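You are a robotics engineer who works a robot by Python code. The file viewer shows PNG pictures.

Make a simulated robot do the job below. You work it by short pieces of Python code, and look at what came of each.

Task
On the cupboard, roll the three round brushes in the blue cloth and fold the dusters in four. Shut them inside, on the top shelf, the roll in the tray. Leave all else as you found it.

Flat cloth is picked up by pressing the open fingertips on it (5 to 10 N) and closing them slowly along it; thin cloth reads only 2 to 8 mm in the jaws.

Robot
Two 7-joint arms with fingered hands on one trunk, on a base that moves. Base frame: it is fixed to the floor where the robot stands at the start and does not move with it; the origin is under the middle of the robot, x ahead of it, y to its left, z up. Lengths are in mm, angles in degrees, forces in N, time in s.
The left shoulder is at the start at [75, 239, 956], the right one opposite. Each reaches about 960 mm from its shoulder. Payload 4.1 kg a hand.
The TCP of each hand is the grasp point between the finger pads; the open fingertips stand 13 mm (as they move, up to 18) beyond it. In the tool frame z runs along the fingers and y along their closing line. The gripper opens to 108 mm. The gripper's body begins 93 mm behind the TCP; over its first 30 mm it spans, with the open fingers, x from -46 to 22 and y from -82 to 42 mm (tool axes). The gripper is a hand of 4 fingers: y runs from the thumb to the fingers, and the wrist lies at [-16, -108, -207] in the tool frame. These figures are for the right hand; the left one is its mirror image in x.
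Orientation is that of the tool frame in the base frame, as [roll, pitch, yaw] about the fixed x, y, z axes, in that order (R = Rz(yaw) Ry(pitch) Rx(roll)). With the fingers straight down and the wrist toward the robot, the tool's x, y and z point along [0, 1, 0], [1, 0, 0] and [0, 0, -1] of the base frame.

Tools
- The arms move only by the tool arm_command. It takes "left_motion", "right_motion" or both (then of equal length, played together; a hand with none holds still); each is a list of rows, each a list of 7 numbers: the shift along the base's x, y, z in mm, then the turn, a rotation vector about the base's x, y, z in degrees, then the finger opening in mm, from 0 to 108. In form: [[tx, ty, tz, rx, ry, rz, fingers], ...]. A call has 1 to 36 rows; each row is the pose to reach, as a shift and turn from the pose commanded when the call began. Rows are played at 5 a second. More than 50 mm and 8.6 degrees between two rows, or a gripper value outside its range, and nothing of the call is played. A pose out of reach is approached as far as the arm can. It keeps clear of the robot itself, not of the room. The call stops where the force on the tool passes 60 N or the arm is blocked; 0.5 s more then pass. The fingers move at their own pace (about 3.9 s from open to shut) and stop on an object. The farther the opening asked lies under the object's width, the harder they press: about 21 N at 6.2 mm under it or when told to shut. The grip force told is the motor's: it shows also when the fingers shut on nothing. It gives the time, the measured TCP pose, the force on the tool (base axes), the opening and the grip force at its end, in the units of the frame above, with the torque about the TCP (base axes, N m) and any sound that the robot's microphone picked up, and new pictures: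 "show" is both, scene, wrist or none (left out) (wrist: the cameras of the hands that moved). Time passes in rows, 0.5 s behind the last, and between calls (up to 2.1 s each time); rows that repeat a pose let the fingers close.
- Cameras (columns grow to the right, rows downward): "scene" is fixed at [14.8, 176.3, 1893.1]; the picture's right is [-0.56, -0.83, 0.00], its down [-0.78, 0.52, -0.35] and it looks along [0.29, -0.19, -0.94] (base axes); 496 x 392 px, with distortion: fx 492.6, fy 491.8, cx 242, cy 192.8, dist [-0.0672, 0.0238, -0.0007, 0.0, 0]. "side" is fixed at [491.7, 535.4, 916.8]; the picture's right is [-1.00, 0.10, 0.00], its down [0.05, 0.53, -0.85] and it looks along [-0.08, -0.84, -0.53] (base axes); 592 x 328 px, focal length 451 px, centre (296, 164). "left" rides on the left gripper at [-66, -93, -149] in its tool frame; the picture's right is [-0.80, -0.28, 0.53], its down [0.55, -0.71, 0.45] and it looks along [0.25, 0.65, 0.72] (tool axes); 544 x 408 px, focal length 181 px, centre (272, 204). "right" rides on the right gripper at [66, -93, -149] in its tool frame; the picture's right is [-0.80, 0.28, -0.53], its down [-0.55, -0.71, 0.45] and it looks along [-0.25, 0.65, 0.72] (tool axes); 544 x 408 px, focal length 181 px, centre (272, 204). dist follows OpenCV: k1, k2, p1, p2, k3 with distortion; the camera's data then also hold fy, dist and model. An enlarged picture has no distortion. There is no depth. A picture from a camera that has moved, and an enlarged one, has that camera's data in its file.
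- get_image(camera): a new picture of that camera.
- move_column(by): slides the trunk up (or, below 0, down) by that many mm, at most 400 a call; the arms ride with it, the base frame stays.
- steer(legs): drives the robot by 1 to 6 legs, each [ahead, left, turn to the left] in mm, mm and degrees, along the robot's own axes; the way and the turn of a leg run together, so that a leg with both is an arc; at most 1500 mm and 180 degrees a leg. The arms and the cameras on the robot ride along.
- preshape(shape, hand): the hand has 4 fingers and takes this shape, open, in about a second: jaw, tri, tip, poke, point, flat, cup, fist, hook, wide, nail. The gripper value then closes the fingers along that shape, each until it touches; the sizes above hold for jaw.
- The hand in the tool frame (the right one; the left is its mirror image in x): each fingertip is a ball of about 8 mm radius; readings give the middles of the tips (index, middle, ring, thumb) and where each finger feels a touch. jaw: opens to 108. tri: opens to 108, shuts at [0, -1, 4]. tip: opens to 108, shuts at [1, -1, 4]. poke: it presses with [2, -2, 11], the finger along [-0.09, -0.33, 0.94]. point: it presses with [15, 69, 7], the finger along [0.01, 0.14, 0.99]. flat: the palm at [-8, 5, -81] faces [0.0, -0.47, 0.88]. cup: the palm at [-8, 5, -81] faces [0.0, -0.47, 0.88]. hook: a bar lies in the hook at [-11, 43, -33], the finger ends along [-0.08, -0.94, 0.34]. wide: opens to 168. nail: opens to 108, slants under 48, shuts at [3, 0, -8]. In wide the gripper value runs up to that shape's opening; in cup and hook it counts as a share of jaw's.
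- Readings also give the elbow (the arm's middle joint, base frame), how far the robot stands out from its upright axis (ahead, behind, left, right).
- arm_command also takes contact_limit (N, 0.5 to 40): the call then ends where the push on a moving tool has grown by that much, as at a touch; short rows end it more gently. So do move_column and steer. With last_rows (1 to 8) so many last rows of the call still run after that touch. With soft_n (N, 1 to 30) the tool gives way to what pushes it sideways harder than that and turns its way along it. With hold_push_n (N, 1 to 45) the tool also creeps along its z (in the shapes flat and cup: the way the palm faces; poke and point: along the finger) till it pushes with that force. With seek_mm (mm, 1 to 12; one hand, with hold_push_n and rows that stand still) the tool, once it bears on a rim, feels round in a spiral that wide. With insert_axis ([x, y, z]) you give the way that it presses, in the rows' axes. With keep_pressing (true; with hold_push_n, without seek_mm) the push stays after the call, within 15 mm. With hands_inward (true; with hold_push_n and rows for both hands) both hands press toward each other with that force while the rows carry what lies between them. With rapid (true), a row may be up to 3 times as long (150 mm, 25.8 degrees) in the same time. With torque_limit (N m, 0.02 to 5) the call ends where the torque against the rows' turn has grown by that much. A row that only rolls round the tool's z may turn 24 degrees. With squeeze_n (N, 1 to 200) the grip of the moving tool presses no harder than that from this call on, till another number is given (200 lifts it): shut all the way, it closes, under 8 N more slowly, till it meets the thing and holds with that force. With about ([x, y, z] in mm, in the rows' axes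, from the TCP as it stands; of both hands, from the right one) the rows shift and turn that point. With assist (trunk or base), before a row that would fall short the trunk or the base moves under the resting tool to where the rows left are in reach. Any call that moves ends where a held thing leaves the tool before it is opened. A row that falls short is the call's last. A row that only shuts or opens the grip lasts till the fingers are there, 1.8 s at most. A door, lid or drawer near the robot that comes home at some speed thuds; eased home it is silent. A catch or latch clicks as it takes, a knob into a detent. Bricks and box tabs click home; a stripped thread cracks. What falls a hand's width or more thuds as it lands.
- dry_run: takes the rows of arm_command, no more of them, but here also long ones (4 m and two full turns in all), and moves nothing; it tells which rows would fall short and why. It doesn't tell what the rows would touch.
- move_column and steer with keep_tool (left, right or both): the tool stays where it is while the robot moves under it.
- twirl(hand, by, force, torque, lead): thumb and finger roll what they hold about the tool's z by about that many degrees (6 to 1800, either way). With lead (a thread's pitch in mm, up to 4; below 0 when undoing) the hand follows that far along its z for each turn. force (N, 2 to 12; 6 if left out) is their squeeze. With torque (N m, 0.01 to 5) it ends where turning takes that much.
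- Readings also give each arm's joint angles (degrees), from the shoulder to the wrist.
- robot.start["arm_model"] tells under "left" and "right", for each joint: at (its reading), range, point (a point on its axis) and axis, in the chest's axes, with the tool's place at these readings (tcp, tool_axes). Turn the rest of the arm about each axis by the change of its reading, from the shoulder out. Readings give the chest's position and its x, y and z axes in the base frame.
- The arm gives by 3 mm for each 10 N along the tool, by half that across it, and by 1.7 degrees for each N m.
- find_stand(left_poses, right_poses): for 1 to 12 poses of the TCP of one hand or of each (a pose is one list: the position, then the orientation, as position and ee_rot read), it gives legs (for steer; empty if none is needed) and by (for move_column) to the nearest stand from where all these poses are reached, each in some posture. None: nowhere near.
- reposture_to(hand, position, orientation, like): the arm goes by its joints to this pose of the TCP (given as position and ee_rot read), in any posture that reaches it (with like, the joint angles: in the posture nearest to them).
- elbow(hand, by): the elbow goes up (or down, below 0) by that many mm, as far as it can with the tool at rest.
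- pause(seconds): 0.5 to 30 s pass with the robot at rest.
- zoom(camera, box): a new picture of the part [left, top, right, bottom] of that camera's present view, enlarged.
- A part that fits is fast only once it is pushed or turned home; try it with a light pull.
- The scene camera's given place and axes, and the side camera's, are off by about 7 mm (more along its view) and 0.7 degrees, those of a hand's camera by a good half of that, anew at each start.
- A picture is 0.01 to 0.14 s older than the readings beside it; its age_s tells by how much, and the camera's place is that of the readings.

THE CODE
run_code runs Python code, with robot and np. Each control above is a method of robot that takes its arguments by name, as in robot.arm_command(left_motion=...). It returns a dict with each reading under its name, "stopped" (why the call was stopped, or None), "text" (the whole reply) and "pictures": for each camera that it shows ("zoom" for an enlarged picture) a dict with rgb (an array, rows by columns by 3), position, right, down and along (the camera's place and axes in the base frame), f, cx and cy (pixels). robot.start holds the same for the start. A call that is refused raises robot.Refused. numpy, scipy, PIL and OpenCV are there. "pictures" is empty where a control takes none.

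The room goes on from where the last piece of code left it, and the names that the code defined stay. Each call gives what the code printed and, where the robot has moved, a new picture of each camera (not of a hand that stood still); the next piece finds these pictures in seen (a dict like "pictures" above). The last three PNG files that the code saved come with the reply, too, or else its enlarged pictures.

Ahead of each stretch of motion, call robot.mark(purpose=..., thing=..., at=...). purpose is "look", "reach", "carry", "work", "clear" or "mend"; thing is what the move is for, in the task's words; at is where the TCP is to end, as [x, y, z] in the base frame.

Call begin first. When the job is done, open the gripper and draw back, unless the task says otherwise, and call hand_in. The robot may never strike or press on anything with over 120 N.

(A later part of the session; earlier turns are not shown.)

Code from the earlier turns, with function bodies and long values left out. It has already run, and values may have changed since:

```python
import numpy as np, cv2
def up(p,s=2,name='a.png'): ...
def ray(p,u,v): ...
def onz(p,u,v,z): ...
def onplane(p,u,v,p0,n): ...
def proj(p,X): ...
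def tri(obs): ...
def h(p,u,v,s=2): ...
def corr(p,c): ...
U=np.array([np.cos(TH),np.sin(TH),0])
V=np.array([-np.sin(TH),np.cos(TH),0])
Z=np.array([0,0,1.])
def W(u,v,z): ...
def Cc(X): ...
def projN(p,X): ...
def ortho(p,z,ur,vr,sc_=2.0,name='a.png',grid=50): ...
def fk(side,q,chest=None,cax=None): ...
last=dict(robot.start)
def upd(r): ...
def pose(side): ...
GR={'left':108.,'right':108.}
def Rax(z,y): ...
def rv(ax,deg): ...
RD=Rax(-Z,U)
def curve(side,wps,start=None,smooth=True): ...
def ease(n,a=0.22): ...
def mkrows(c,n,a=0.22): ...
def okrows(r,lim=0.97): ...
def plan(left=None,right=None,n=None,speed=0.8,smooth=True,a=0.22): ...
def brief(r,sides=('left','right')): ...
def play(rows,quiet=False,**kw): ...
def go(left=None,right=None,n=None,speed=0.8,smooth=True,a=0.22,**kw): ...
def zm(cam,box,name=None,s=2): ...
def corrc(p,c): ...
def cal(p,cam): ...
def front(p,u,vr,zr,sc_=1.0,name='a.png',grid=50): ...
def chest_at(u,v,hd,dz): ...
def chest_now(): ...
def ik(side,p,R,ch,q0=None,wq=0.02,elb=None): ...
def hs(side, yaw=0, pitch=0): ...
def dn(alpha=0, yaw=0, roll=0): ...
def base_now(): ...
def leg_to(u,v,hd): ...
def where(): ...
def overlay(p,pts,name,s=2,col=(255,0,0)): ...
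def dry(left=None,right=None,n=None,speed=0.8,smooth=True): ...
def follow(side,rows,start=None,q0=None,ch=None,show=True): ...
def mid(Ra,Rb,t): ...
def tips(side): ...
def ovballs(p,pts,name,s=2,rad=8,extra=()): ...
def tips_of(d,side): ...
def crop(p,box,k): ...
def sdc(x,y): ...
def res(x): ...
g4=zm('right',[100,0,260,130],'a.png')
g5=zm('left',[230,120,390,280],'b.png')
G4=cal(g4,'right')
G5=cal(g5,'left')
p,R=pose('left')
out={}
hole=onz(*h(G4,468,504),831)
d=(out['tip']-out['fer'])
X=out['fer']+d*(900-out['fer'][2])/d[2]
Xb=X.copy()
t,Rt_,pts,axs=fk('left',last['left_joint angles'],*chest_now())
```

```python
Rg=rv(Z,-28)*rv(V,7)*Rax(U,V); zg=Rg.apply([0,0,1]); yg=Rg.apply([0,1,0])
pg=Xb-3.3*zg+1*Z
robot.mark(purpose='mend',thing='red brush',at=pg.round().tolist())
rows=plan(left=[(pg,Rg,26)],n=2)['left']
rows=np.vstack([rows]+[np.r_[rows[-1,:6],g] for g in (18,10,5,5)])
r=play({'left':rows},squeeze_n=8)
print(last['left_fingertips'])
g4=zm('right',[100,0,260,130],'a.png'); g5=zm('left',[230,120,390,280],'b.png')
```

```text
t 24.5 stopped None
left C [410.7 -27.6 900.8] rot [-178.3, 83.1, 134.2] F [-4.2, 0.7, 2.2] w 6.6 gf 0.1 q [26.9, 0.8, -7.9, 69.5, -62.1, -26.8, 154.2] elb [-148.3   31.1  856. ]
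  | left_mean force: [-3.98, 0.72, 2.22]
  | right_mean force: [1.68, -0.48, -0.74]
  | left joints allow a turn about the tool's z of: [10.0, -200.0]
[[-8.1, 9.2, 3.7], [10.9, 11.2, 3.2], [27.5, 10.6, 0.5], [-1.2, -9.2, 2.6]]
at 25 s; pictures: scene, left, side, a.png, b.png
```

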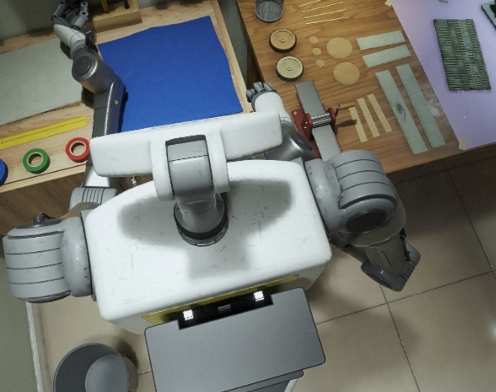

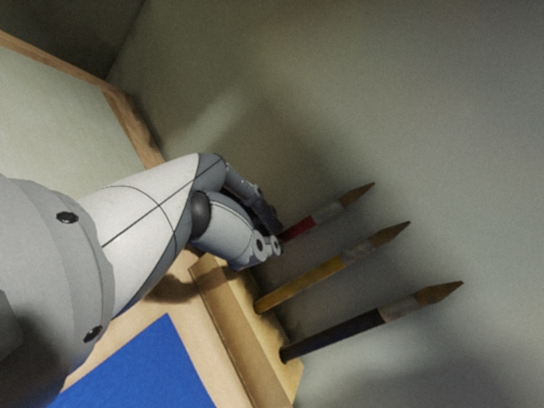

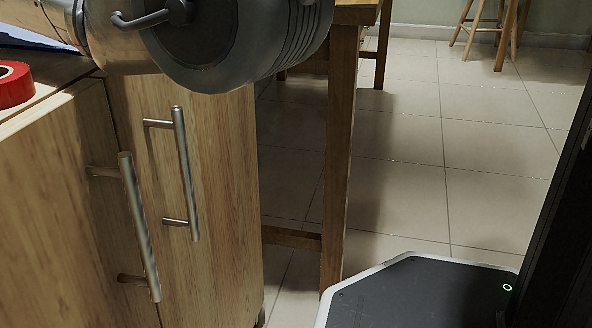

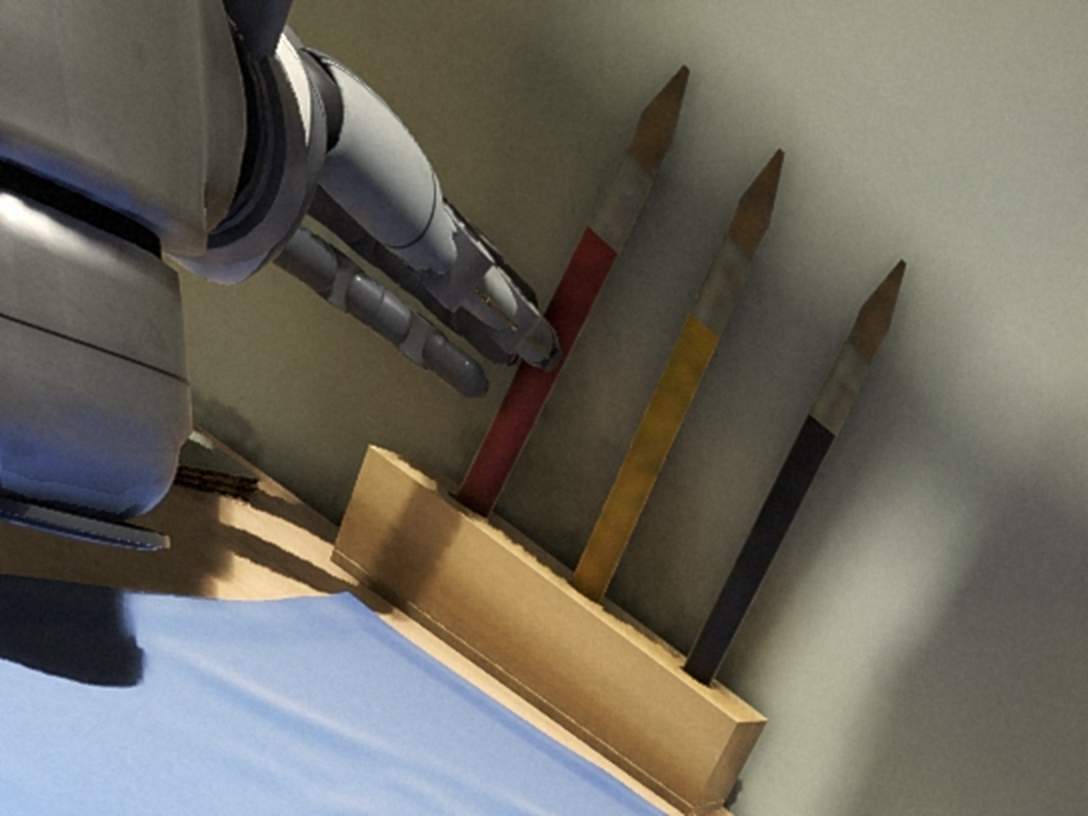

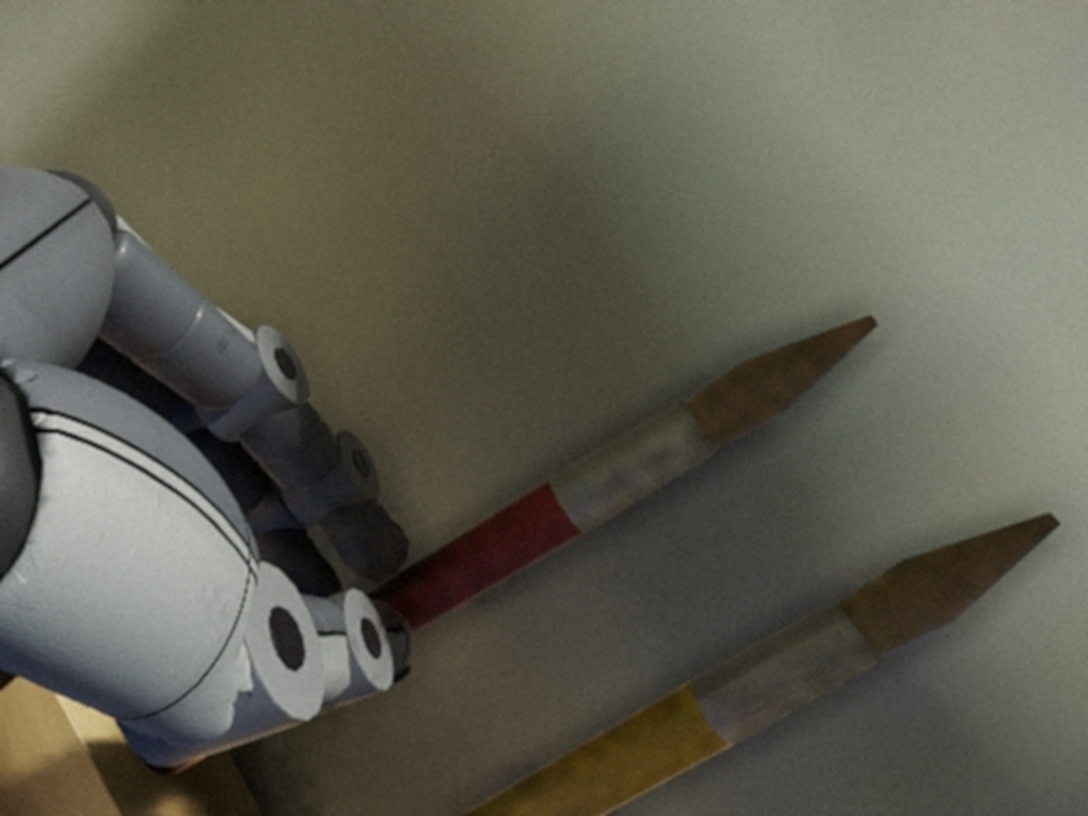

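```python
def brushfit(obs_fer,obs_tip,side='left',zq=None):
    p,R=pose(side); A,e1_=tri(obs_fer);B,e2_=tri(obs_tip); d=(B-A)/np.linalg.norm(B-A); zq=p[2] if zq is None else zq
    X=A+d*(zq-A[2])/d[2]; print('fer',Cc(A),e1_,'tip',Cc(B),e2_,'at hand',Cc(X),'tool',R.inv().apply(X-p),'dir tool',(R.inv().apply(d)*100).round(), 'hole',Cc(A+d*(831-A[2])/d[2])); return X,d
G4=cal(g4,'right');G5=cal(g5,'left')
X,d=brushfit([h(G4,601,240),h(G5,566,507)],[h(G4,686,67),h(G5,873,320)])
robot.mark(purpose='mend',thing='red brush',at=pg.round().tolist())
r=play({'left':np.array([[0,0,0,0,0,0,26.]])})
g4=zm('right',[130,20,230,95],'a.png'); g5=zm('left',[230,140,390,260],'b.png')
```

```text
fer [425.2 -37.5 945.7] [0.1, 0.1] tip [ 427.7  -41.2 1010.5] [0.3, 0.3] at hand [423.6 -34.9 900.8] tool [-1.8 -0.6 14.7] dir tool [-100.   -4.   -6.] hole [420.9 -31.  831. ]
t 25.4 stopped None
left C [410.7 -27.6 900.8] rot [-178.3, 83.1, 134.2] F [-3.9, 1.1, 2.8] w 25.7 gf 0.0 q [26.9, 0.8, -7.9, 69.5, -62.1, -26.8, 154.2] elb [-148.3   31.1  856. ]
  | left_mean force: [-4.04, 0.72, 2.62]
  | right_mean force: [1.81, -0.66, -1.17]
  | left joints allow a turn about the tool's z of: [10.0, -200.0]
at 25 s; pictures: scene, left, side, a.png, b.png
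```

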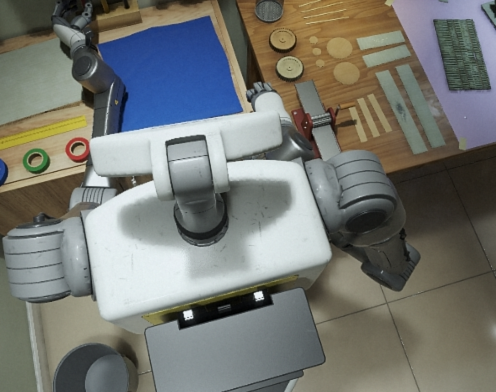

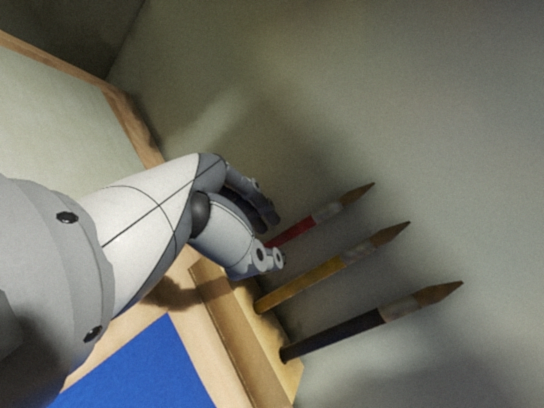

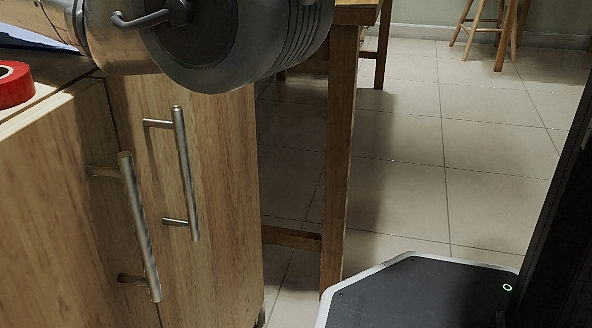

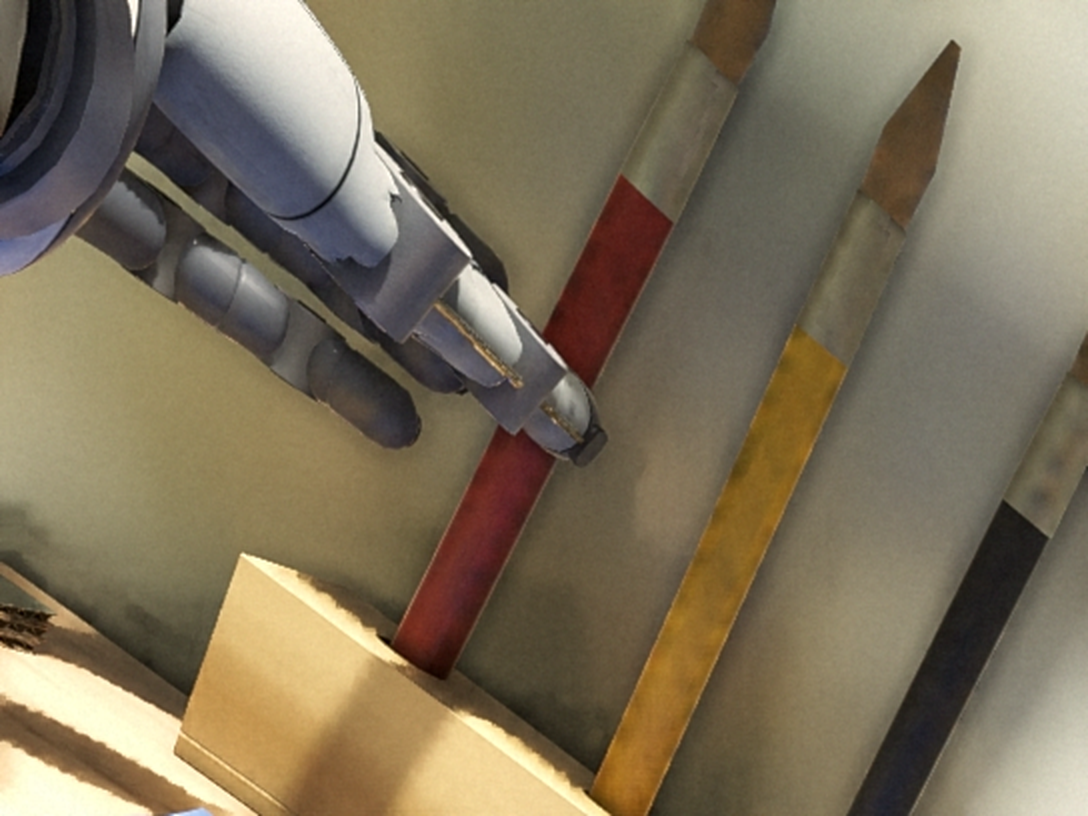

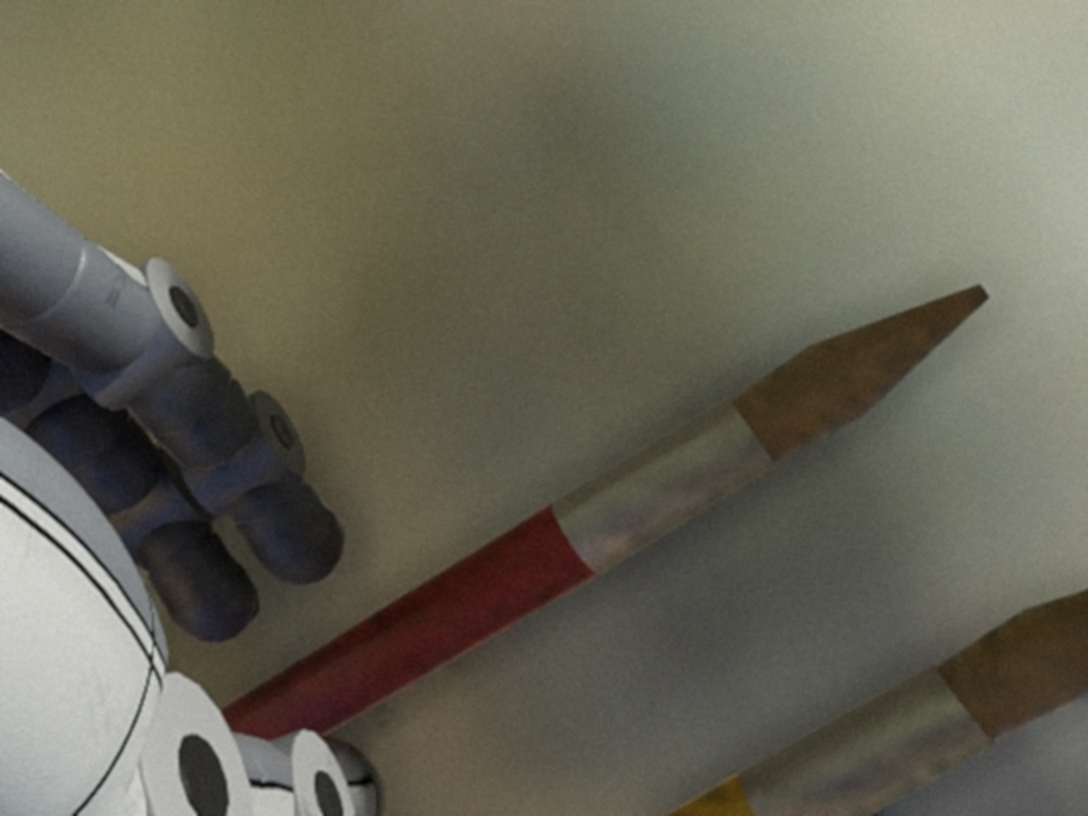

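```python
pg=X-2.3*zg
robot.mark(purpose='mend',thing='red brush',at=pg.round().tolist())
rows=plan(left=[(pg,Rg,24)],n=2)['left']
rows=np.vstack([rows]+[np.r_[rows[-1,:6],g] for g in (16,0,0,0)])
r=play({'left':rows},squeeze_n=3)
print(last['left_fingertips'])
g4=zm('right',[130,20,230,95],'a.png'); g5=zm('left',[230,140,390,260],'b.png')
```

```text
t 27.9 stopped None
left C [421.5 -33.1 901.4] rot [177.6, 82.9, 129.7] F [-3.8, 2.6, 2.3] w 9.9 gf 2.6 q [28.7, 0.7, -7.4, 66.7, -63.9, -25.8, 155.8] elb [-137.8   28.5  862. ]
  | left_mean force: [-4.2, 2.29, 2.74]
  | left_touch: [[-9.5, 5.6, 6.3], [10.0, 6.6, 6.3], [27.4, 6.4, 4.2], [-0.9, -6.3, 5.4]]
  | right_mean force: [0.56, 0.48, 0.37]
  | left joints allow a turn about the tool's z of: [10.0, -200.0]
[[-9.1, 11.6, 5.0], [10.4, 13.1, 3.6], [27.4, 10.9, 1.1], [0.1, -13.0, 2.6]]
at 28 s; pictures: scene, left, side, a.png, b.png
```

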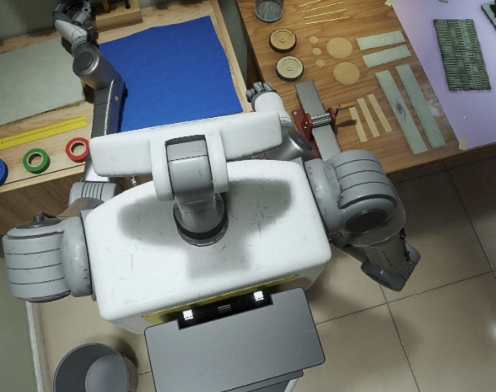

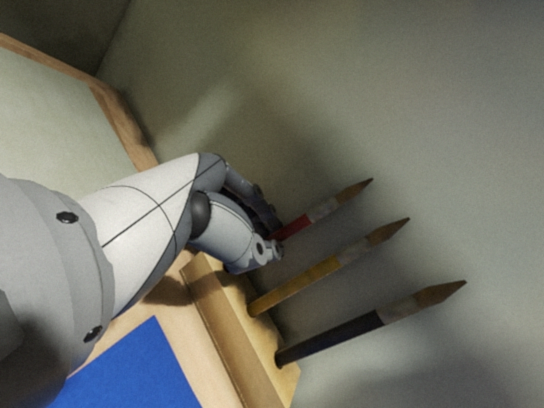

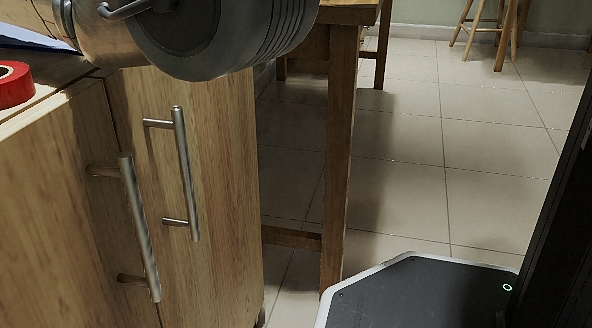

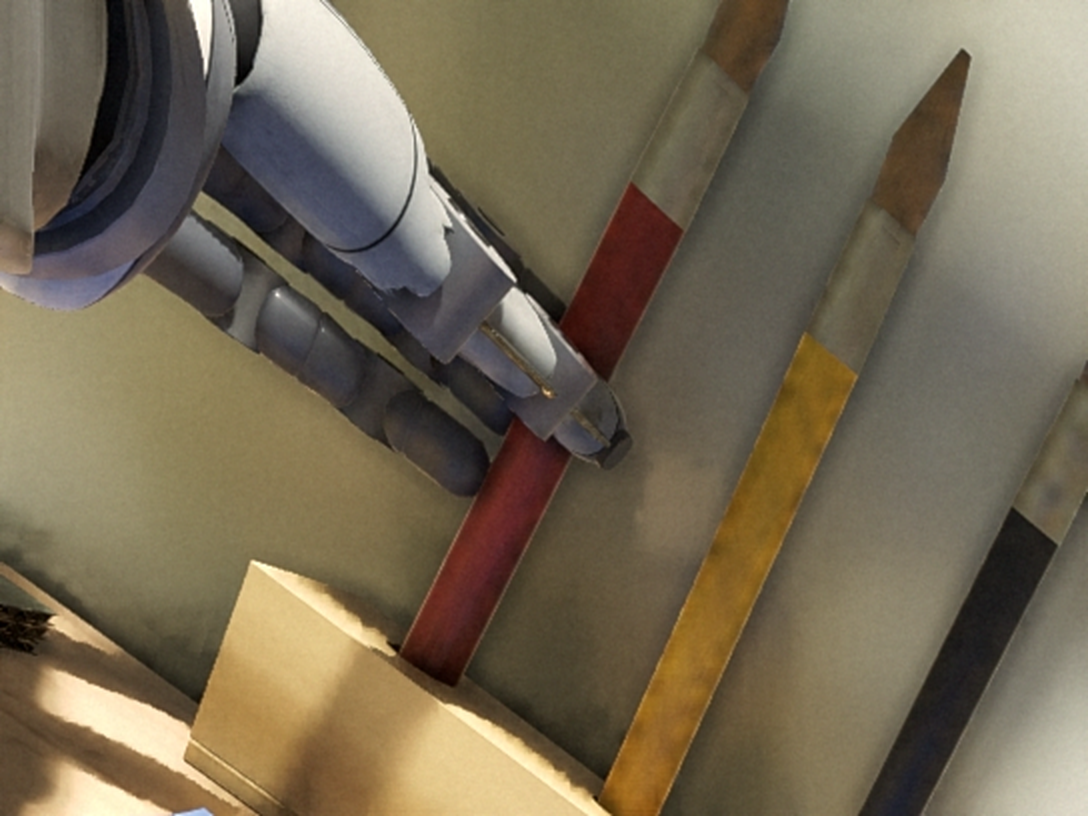

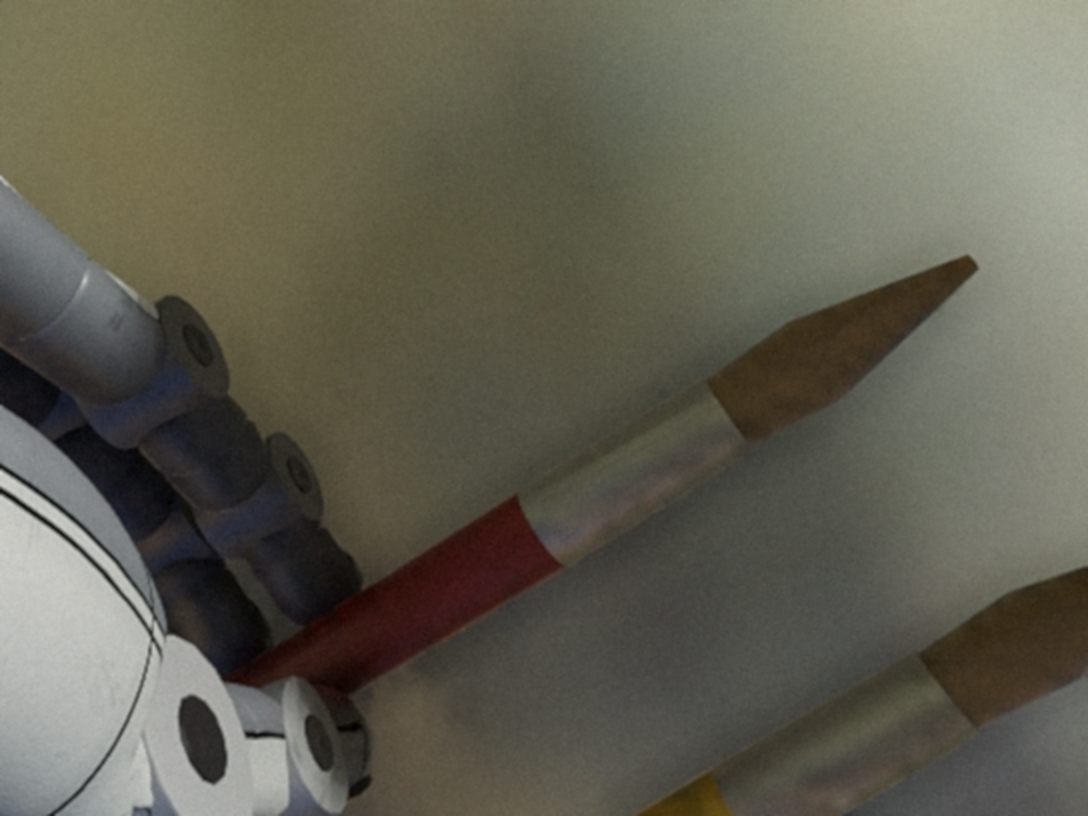

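```python
G4=cal(g4,'right');G5=cal(g5,'left')
p,R=pose('left')
for k,ob in {'fer':[h(G4,659,207),h(G5,542,531)],'fer2':[h(G4,729,71),h(G5,730,409)],'yfer':[h(G4,831,353),h(G5,742,805)]}.items():
    X_,e=tri(ob); print(k,Cc(X_),e,R.inv().apply(X_-p))
r=upd(robot.pause(seconds=1.5)); brief(r,['left']); print(last['left_fingertips'])
```

```text
fer [424.7 -41.  946.2] [0.4, 0.4] [-45.3  -5.3   0.9]
fer2 [428.1 -42.2 976.9] [0.6, 0.6] [-76.2  -4.5   0.7]
yfer [424.1 -85.6 946.2] [0.2, 0.2] [-48.  -44.9  21.1]
t 29.4 stopped None
left C [421.4 -33.1 901.5] rot [177.6, 82.9, 129.7] F [-2.4, 2.3, 2.3] w 9.6 gf 3.2 q [28.7, 0.7, -7.4, 66.7, -63.9, -25.8, 155.8] elb [-137.8   28.5  862. ]
  | left_mean force: [-2.83, 3.21, 2.52]
  | left_touch: [[-9.3, 5.9, 6.1], [10.7, 5.9, 6.0], [26.9, 6.2, 4.5], [-0.4, -7.4, 5.2]]
  | right_mean force: [0.56, 0.15, -0.22]
[[-9.1, 11.6, 5.0], [10.4, 13.1, 3.6], [27.4, 10.9, 1.1], [0.1, -13.0, 2.6]]
at 29 s; pictures: scene, side
```

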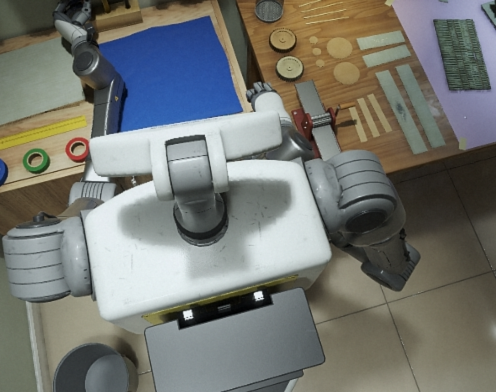

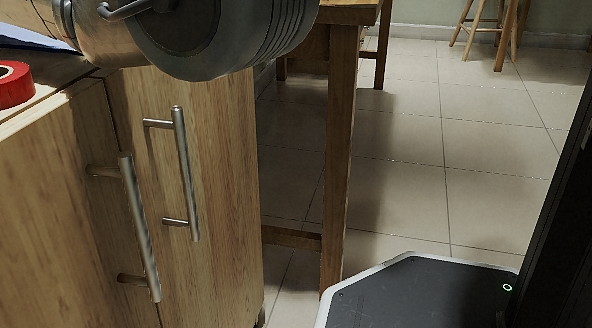

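```python
robot.mark(purpose='carry',thing='red brush',at=W(150,-202,800).round().tolist())
p,R=pose('left')
r=go(left=[(p+26*Z-3*zg+1.5*yg,None,0)],n=4)
print(last['left_fingertips'])
g4=zm('right',[130,20,230,95],'a.png')
```

```text
t 30.5 stopped None
left C [419.3 -30.4 928.3] rot [177.6, 83.0, 129.7] F [-3.2, 0.8, 1.4] w 9.2 gf 3.0 q [29.0, 1.8, -9.4, 71.6, -55.4, -29.6, 148.3] elb [-134.8   34.9  864. ]
  | left_touch: [[-9.1, 5.3, 6.5], [9.3, 6.1, 5.9], -, [-1.4, -6.2, 4.9]]
  | left joints allow a turn about the tool's z of: [10.0, -200.0]
[[-9.1, 11.6, 5.0], [9.2, 12.4, 4.3], [27.2, 9.6, 1.4], [-0.3, -13.4, 2.5]]
at 31 s; pictures: scene, left, side, a.png
```

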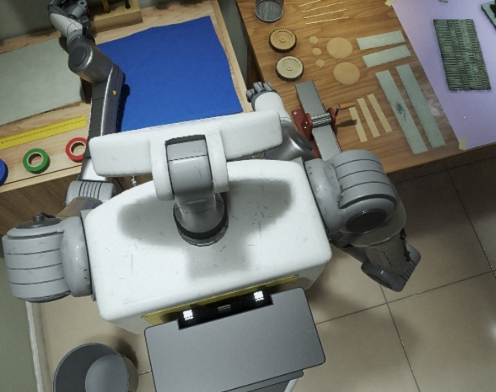

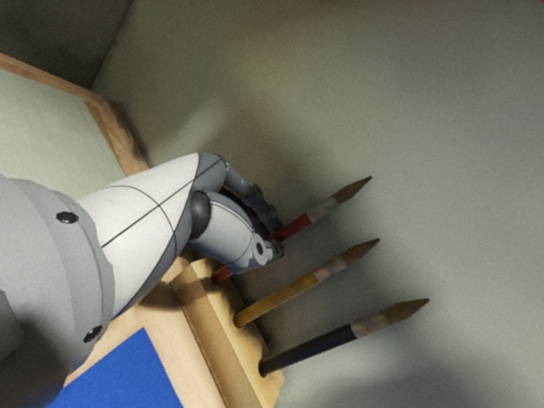

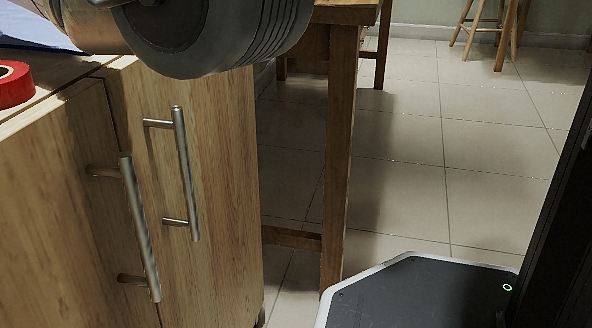

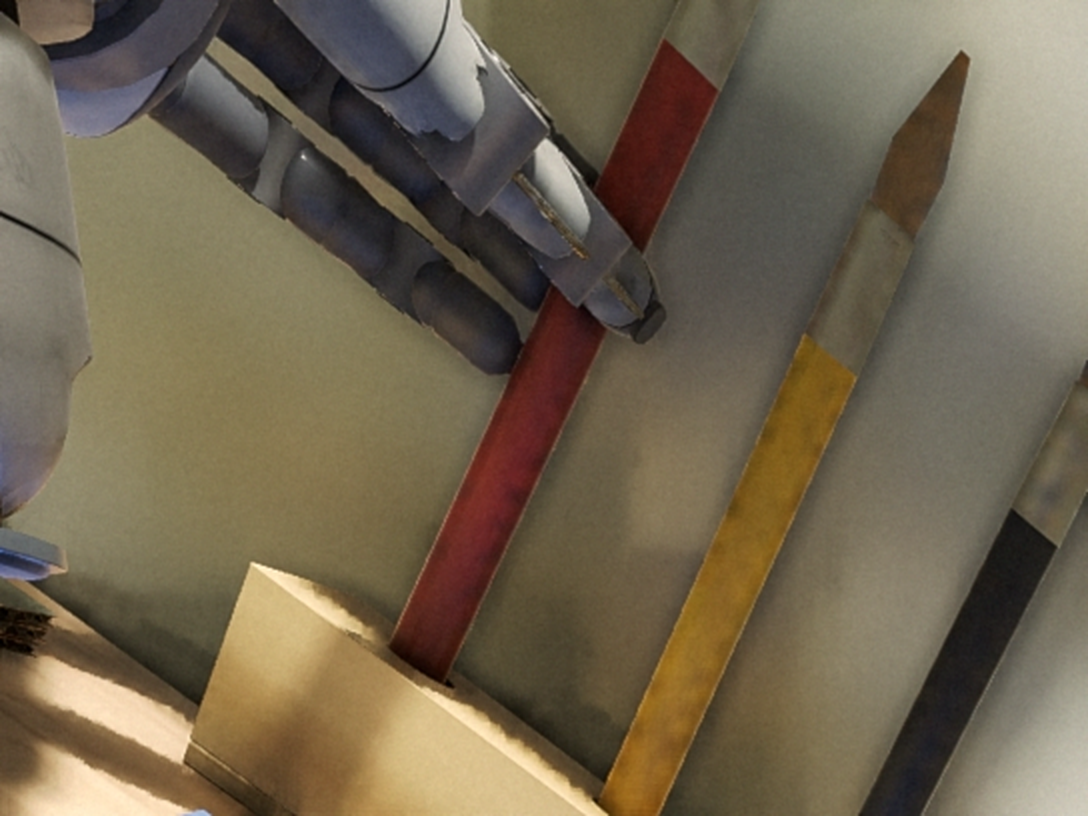

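```python
p,R=pose('left'); c=Cc(p)
wl=[(W(c[0]-1,c[1],957),R),(W(385,c[1]+3,960),R),(W(310,-60,950),mid(R,RD,0.15)),(W(180,-185,870),mid(R,RD,0.88)),(W(153,-202,825),RD),(W(153,-202,806),RD)]
if dry(left=wl,speed=0.75):
    r=go(left=wl,speed=0.75); print(last['left_fingertips'])
    g4=zm('right',[0,30,200,180],'a.png'); g5=zm('scene',[95,50,260,150],'b.png')
```

```text
21 rows: every row is in reach
t 33.5 stopped stopped in row 13 (left hand): the held thing left the tool; the commanded pose is now the measured one
left C [ 221.7 -142.6  909.4] rot [167.1, 30.5, 86.5] F [-2.9, 0.3, 1.1] w 0.3 gf 0.1 q [31.8, 24.6, -46.3, 117.4, -3.9, -82.8, 92.4] elb [-120.1  164.6  898. ]
  | left joints allow a turn about the tool's z of: [360.0, -50.0]
  | stopped in row 13 (left hand): the held thing left the tool; the commanded pose is now the measured one
[[-9.1, 6.5, 3.5], [9.5, 7.5, 3.9], [27.1, 5.2, 1.2], [-1.8, -8.8, 3.3]]
at 34 s; pictures: scene, left, side, a.png, b.png
```

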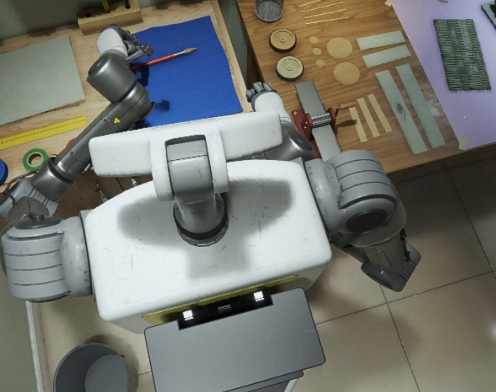

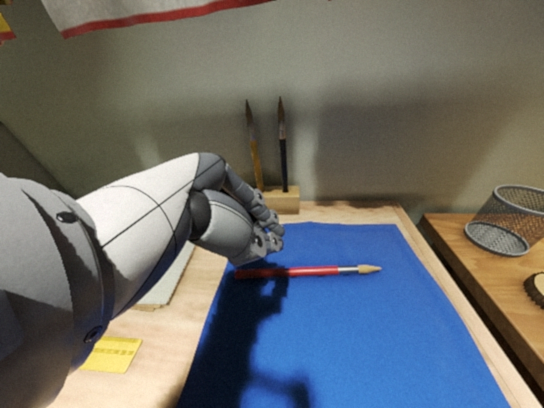

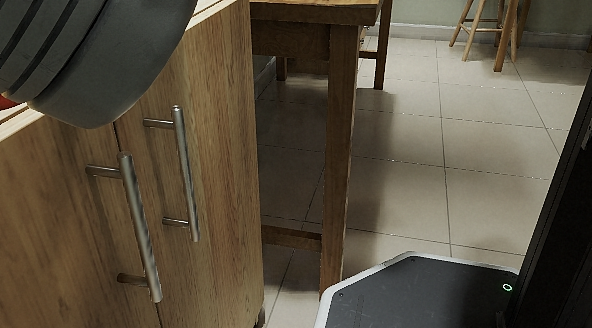

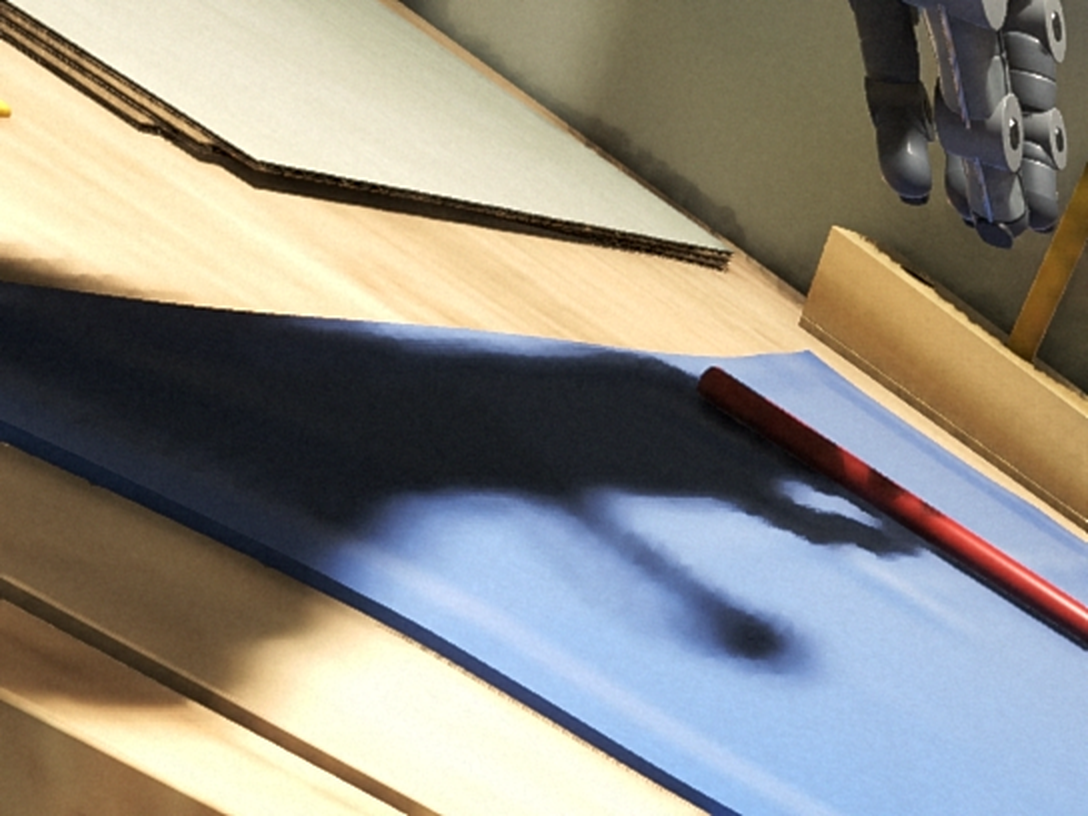

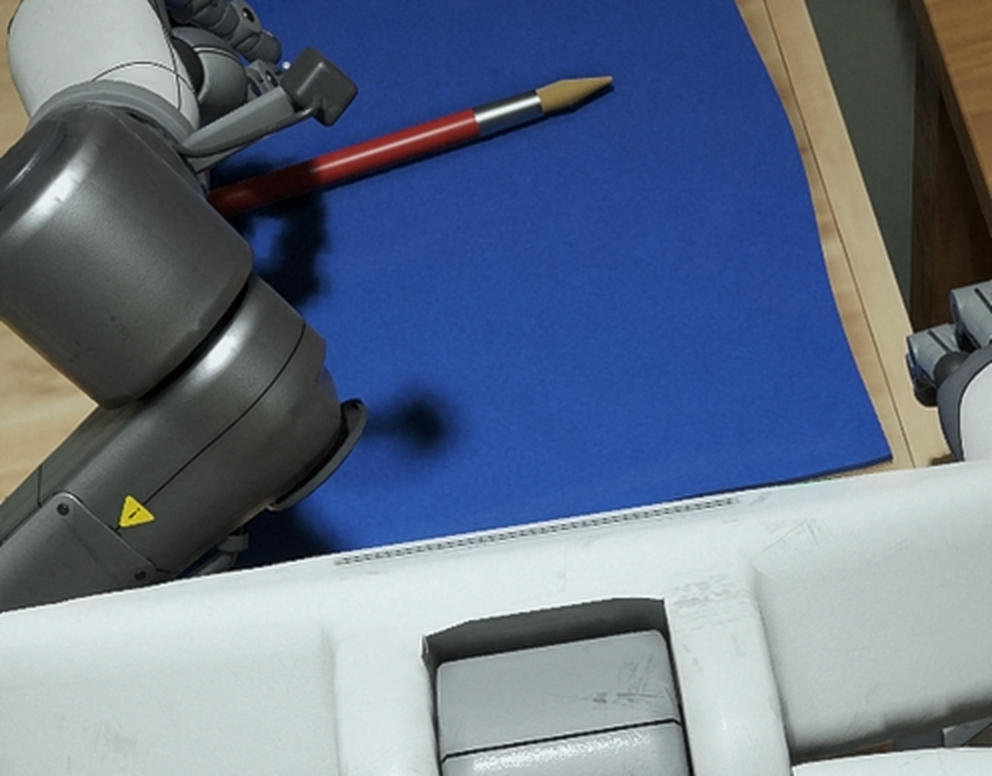

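```python
P5=dict(seen)
k1=zm('left',[210,180,420,300]); k2=zm('left',[220,85,340,225],'c.png'); k3=zm('scene',[60,0,160,75],'b.png')
ortho(cal(k1,'left'),791.5,(200,460),(-400,20),2.6,'a.png',20);
K=cal(g5,'scene'); print([Cc(onz(*h(K,u,v),791.5)) for u,v in[(215,205),(477,122),(611,80)]])
```

```text
[array([ 249.7, -108.3,  791.5]), array([ 263.1, -230.1,  791.5]), array([ 269.8, -293.5,  791.5])]
at 35 s; pictures: c.png, b.png, a.png
```

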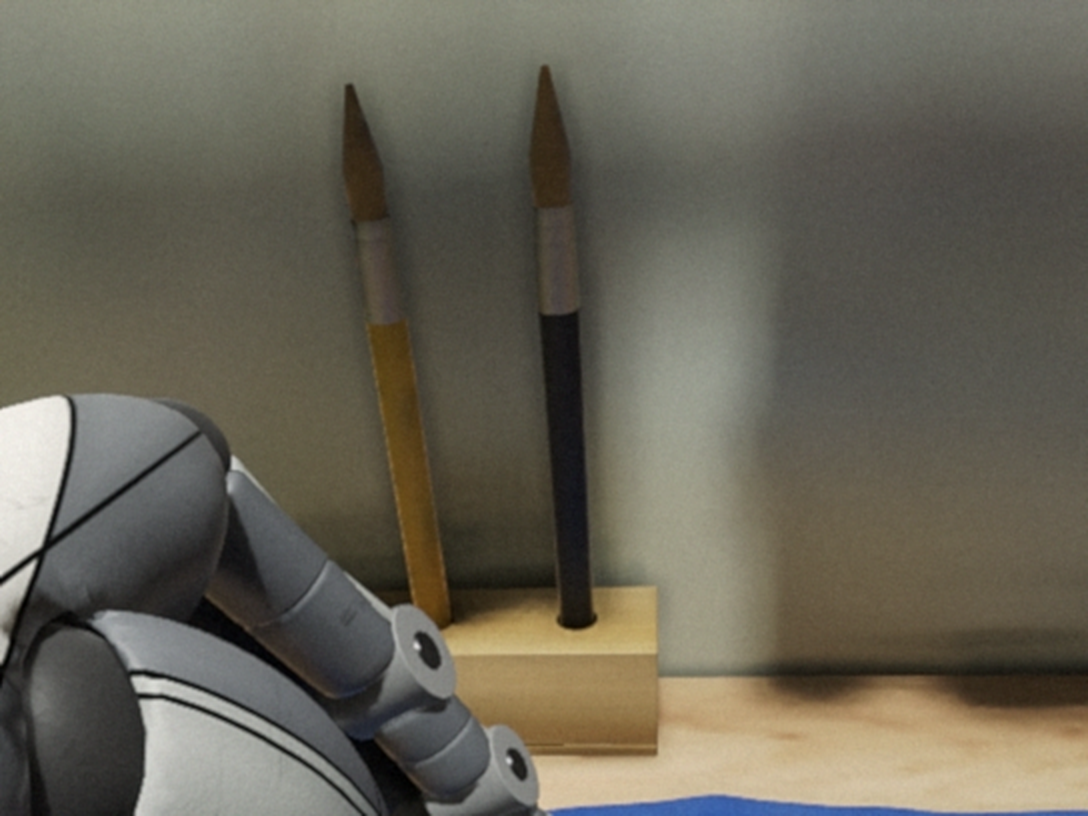

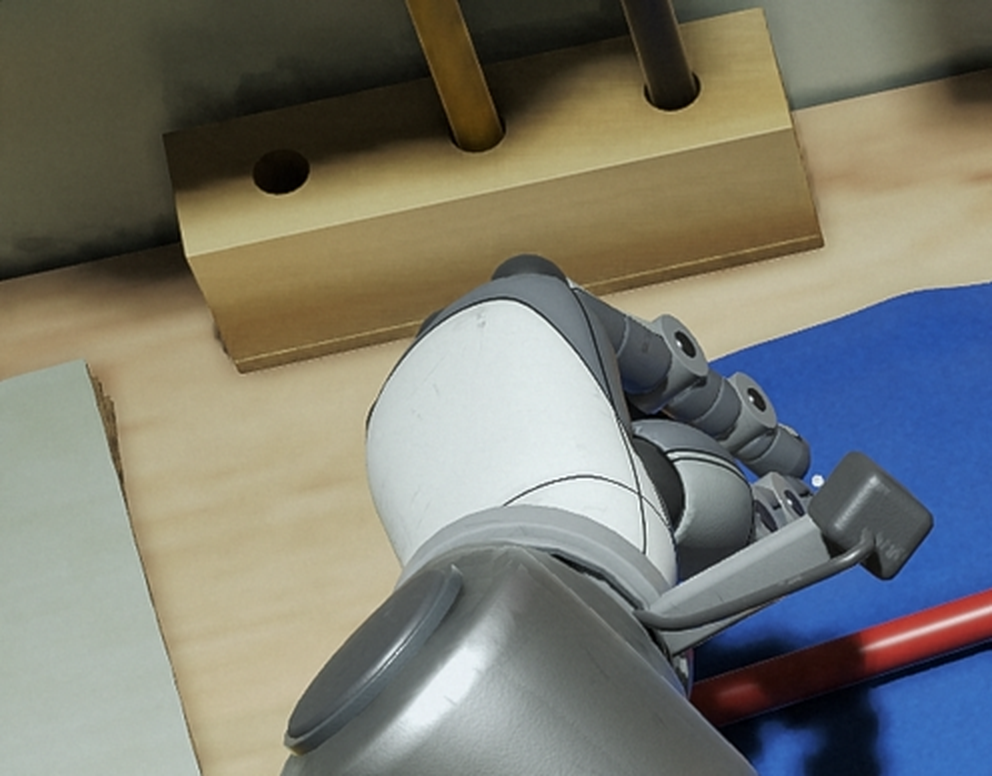

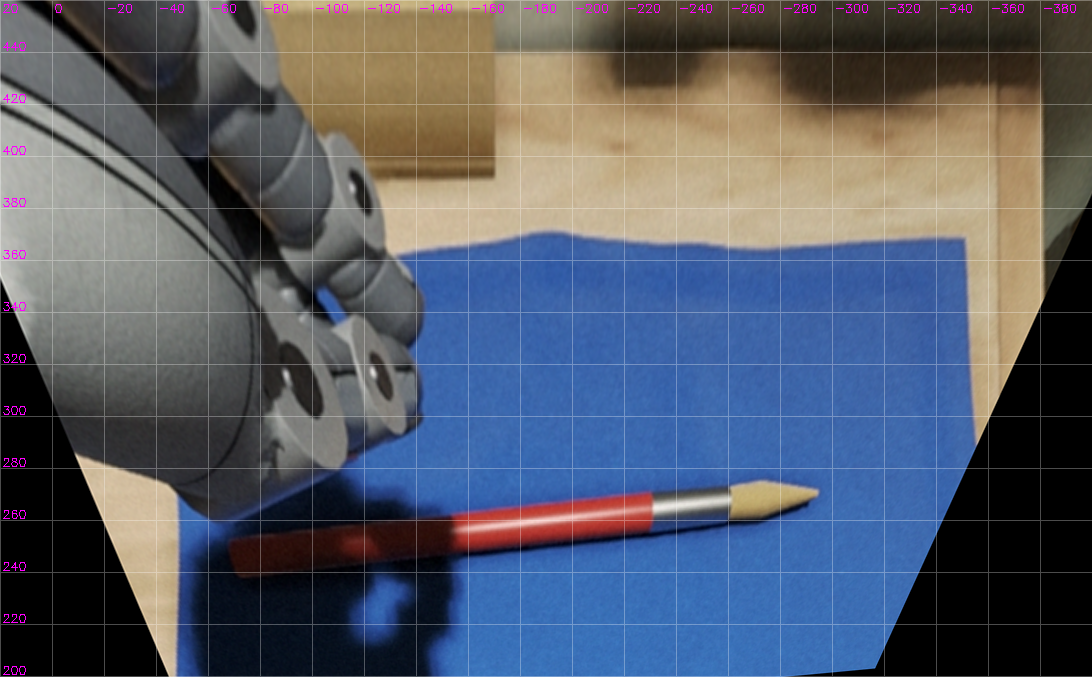

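```python
k4=zm('right',[150,25,260,120],'a.png')
K2=cal(k2,'left');K3=cal(k3,'scene');K4=cal(k4,'right')
print('holes',[Cc(onz(*h(K3,u,v),831)) for u,v in[(281,171),(477,130),(671,90)]])
print('blk hole tri',[ (Cc(x[0]),x[1]) for x in [tri([h(K3,671,90),h(K2,577,620)])]])
print('rack tfr',[ (Cc(x[0]),x[1]) for x in [tri([h(K3,792,127),h(K2,658,653)])]])
print('rack bfr',[ (Cc(x[0]),x[1]) for x in [tri([h(K3,823,245),h(K2,657,753)])]])
```

```text
holes [array([424.2, -30.6, 831. ]), array([424.4, -85.5, 831. ]), array([ 424.4, -140.1,  831. ])]
blk hole tri [(array([ 427. , -140.1,  828.2]), [0.1, 0.1])]
rack tfr [(array([ 405.6, -170.5,  828.1]), [0.2, 0.2])]
rack bfr [(array([ 403.7, -170.2,  782.2]), [0.0, 0.0])]
at 35 s; pictures: a.png
```

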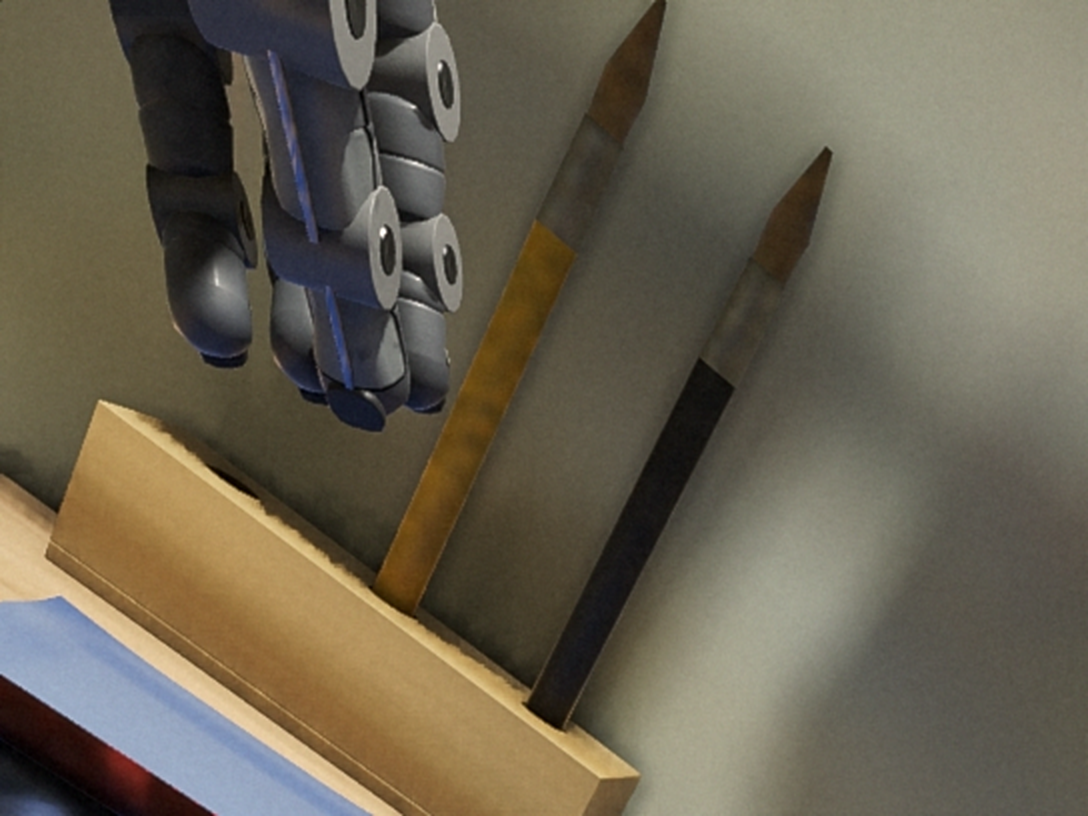

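```python
BR={'yellow':(426.5,-85.5),'black':(426.5,-140.2)}
for pit in (5,7):
    Rt=rv(Z,-30)*rv(V,pit)*Rax(U,V); zt=Rt.apply([0,0,1])
    for k in BR:
        pt=W(*BR[k],903)-3.2*zt
        print(pit,k,end=' '); dry(left=[(pt-60*zt+10*Z,Rt),(pt,Rt),(pt+55*Z,Rt),(pt+55*Z-60*U,Rt)])
```

```text
5 yellow 17 rows: every row is in reach
5 black 17 rows: every row is in reach
7 yellow 16 rows: every row is in reach
7 black 16 rows: every row is in reach
at 35 s; pictures: scene, side
```

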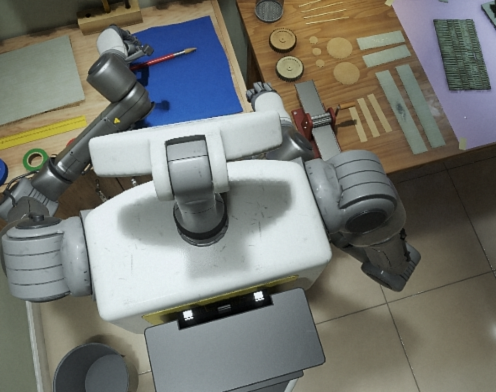

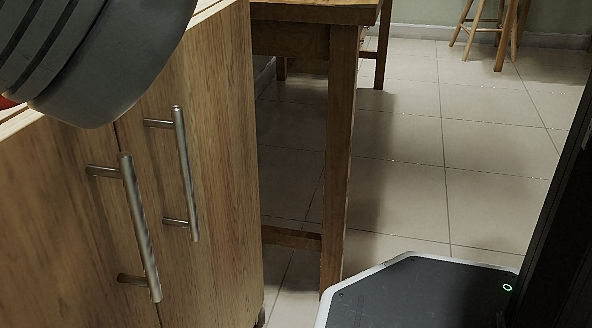

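```python
Rg=rv(Z,-30)*rv(V,6)*Rax(U,V); zg=Rg.apply([0,0,1]); yg=Rg.apply([0,1,0])
pg=W(*BR['yellow'],905)-3.2*zg
robot.mark(purpose='reach',thing='yellow brush',at=pg.round().tolist())
r=upd(robot.preshape(shape='tri',hand='left')); GR['left']=108.; print(last['left_fingertips'],last['left_gripper_width'])
r=go(left=[(pg-75*zg+8*Z,mid(pose('left')[1],Rg,0.93),40),(pg-35*zg,Rg,32)],speed=0.8,squeeze_n=3); print(last['left_fingertips'])
g4=zm('right',[130,20,260,118],'a.png'); g5=zm('left',[230,130,400,300],'b.png'); g6=zm('scene',[60,0,160,75],'c.png')
```

```text
[[-8.6, 59.2, 4.3], [8.6, 59.2, 4.9], [25.5, -9.4, -56.5], [5.8, -59.2, 1.0]] 104.3
t 38.4 stopped None
left C [393.5 -67.4 908.3] rot [-177.1, 84.1, 133.1] F [-3.8, 1.2, 3.6] w 34.0 gf 0.1 q [26.3, 4.7, -18.6, 72.9, -59.7, -32.9, 159.9] elb [-150.8   52.5  855. ]
  | left joints allow a turn about the tool's z of: [10.0, -200.0]
[[-8.6, 22.7, 4.1], [9.5, 23.8, 4.2], [27.3, -8.1, -61.5], [2.2, -24.1, 2.5]]
at 38 s; pictures: scene, left, side, a.png, b.png, c.png
```

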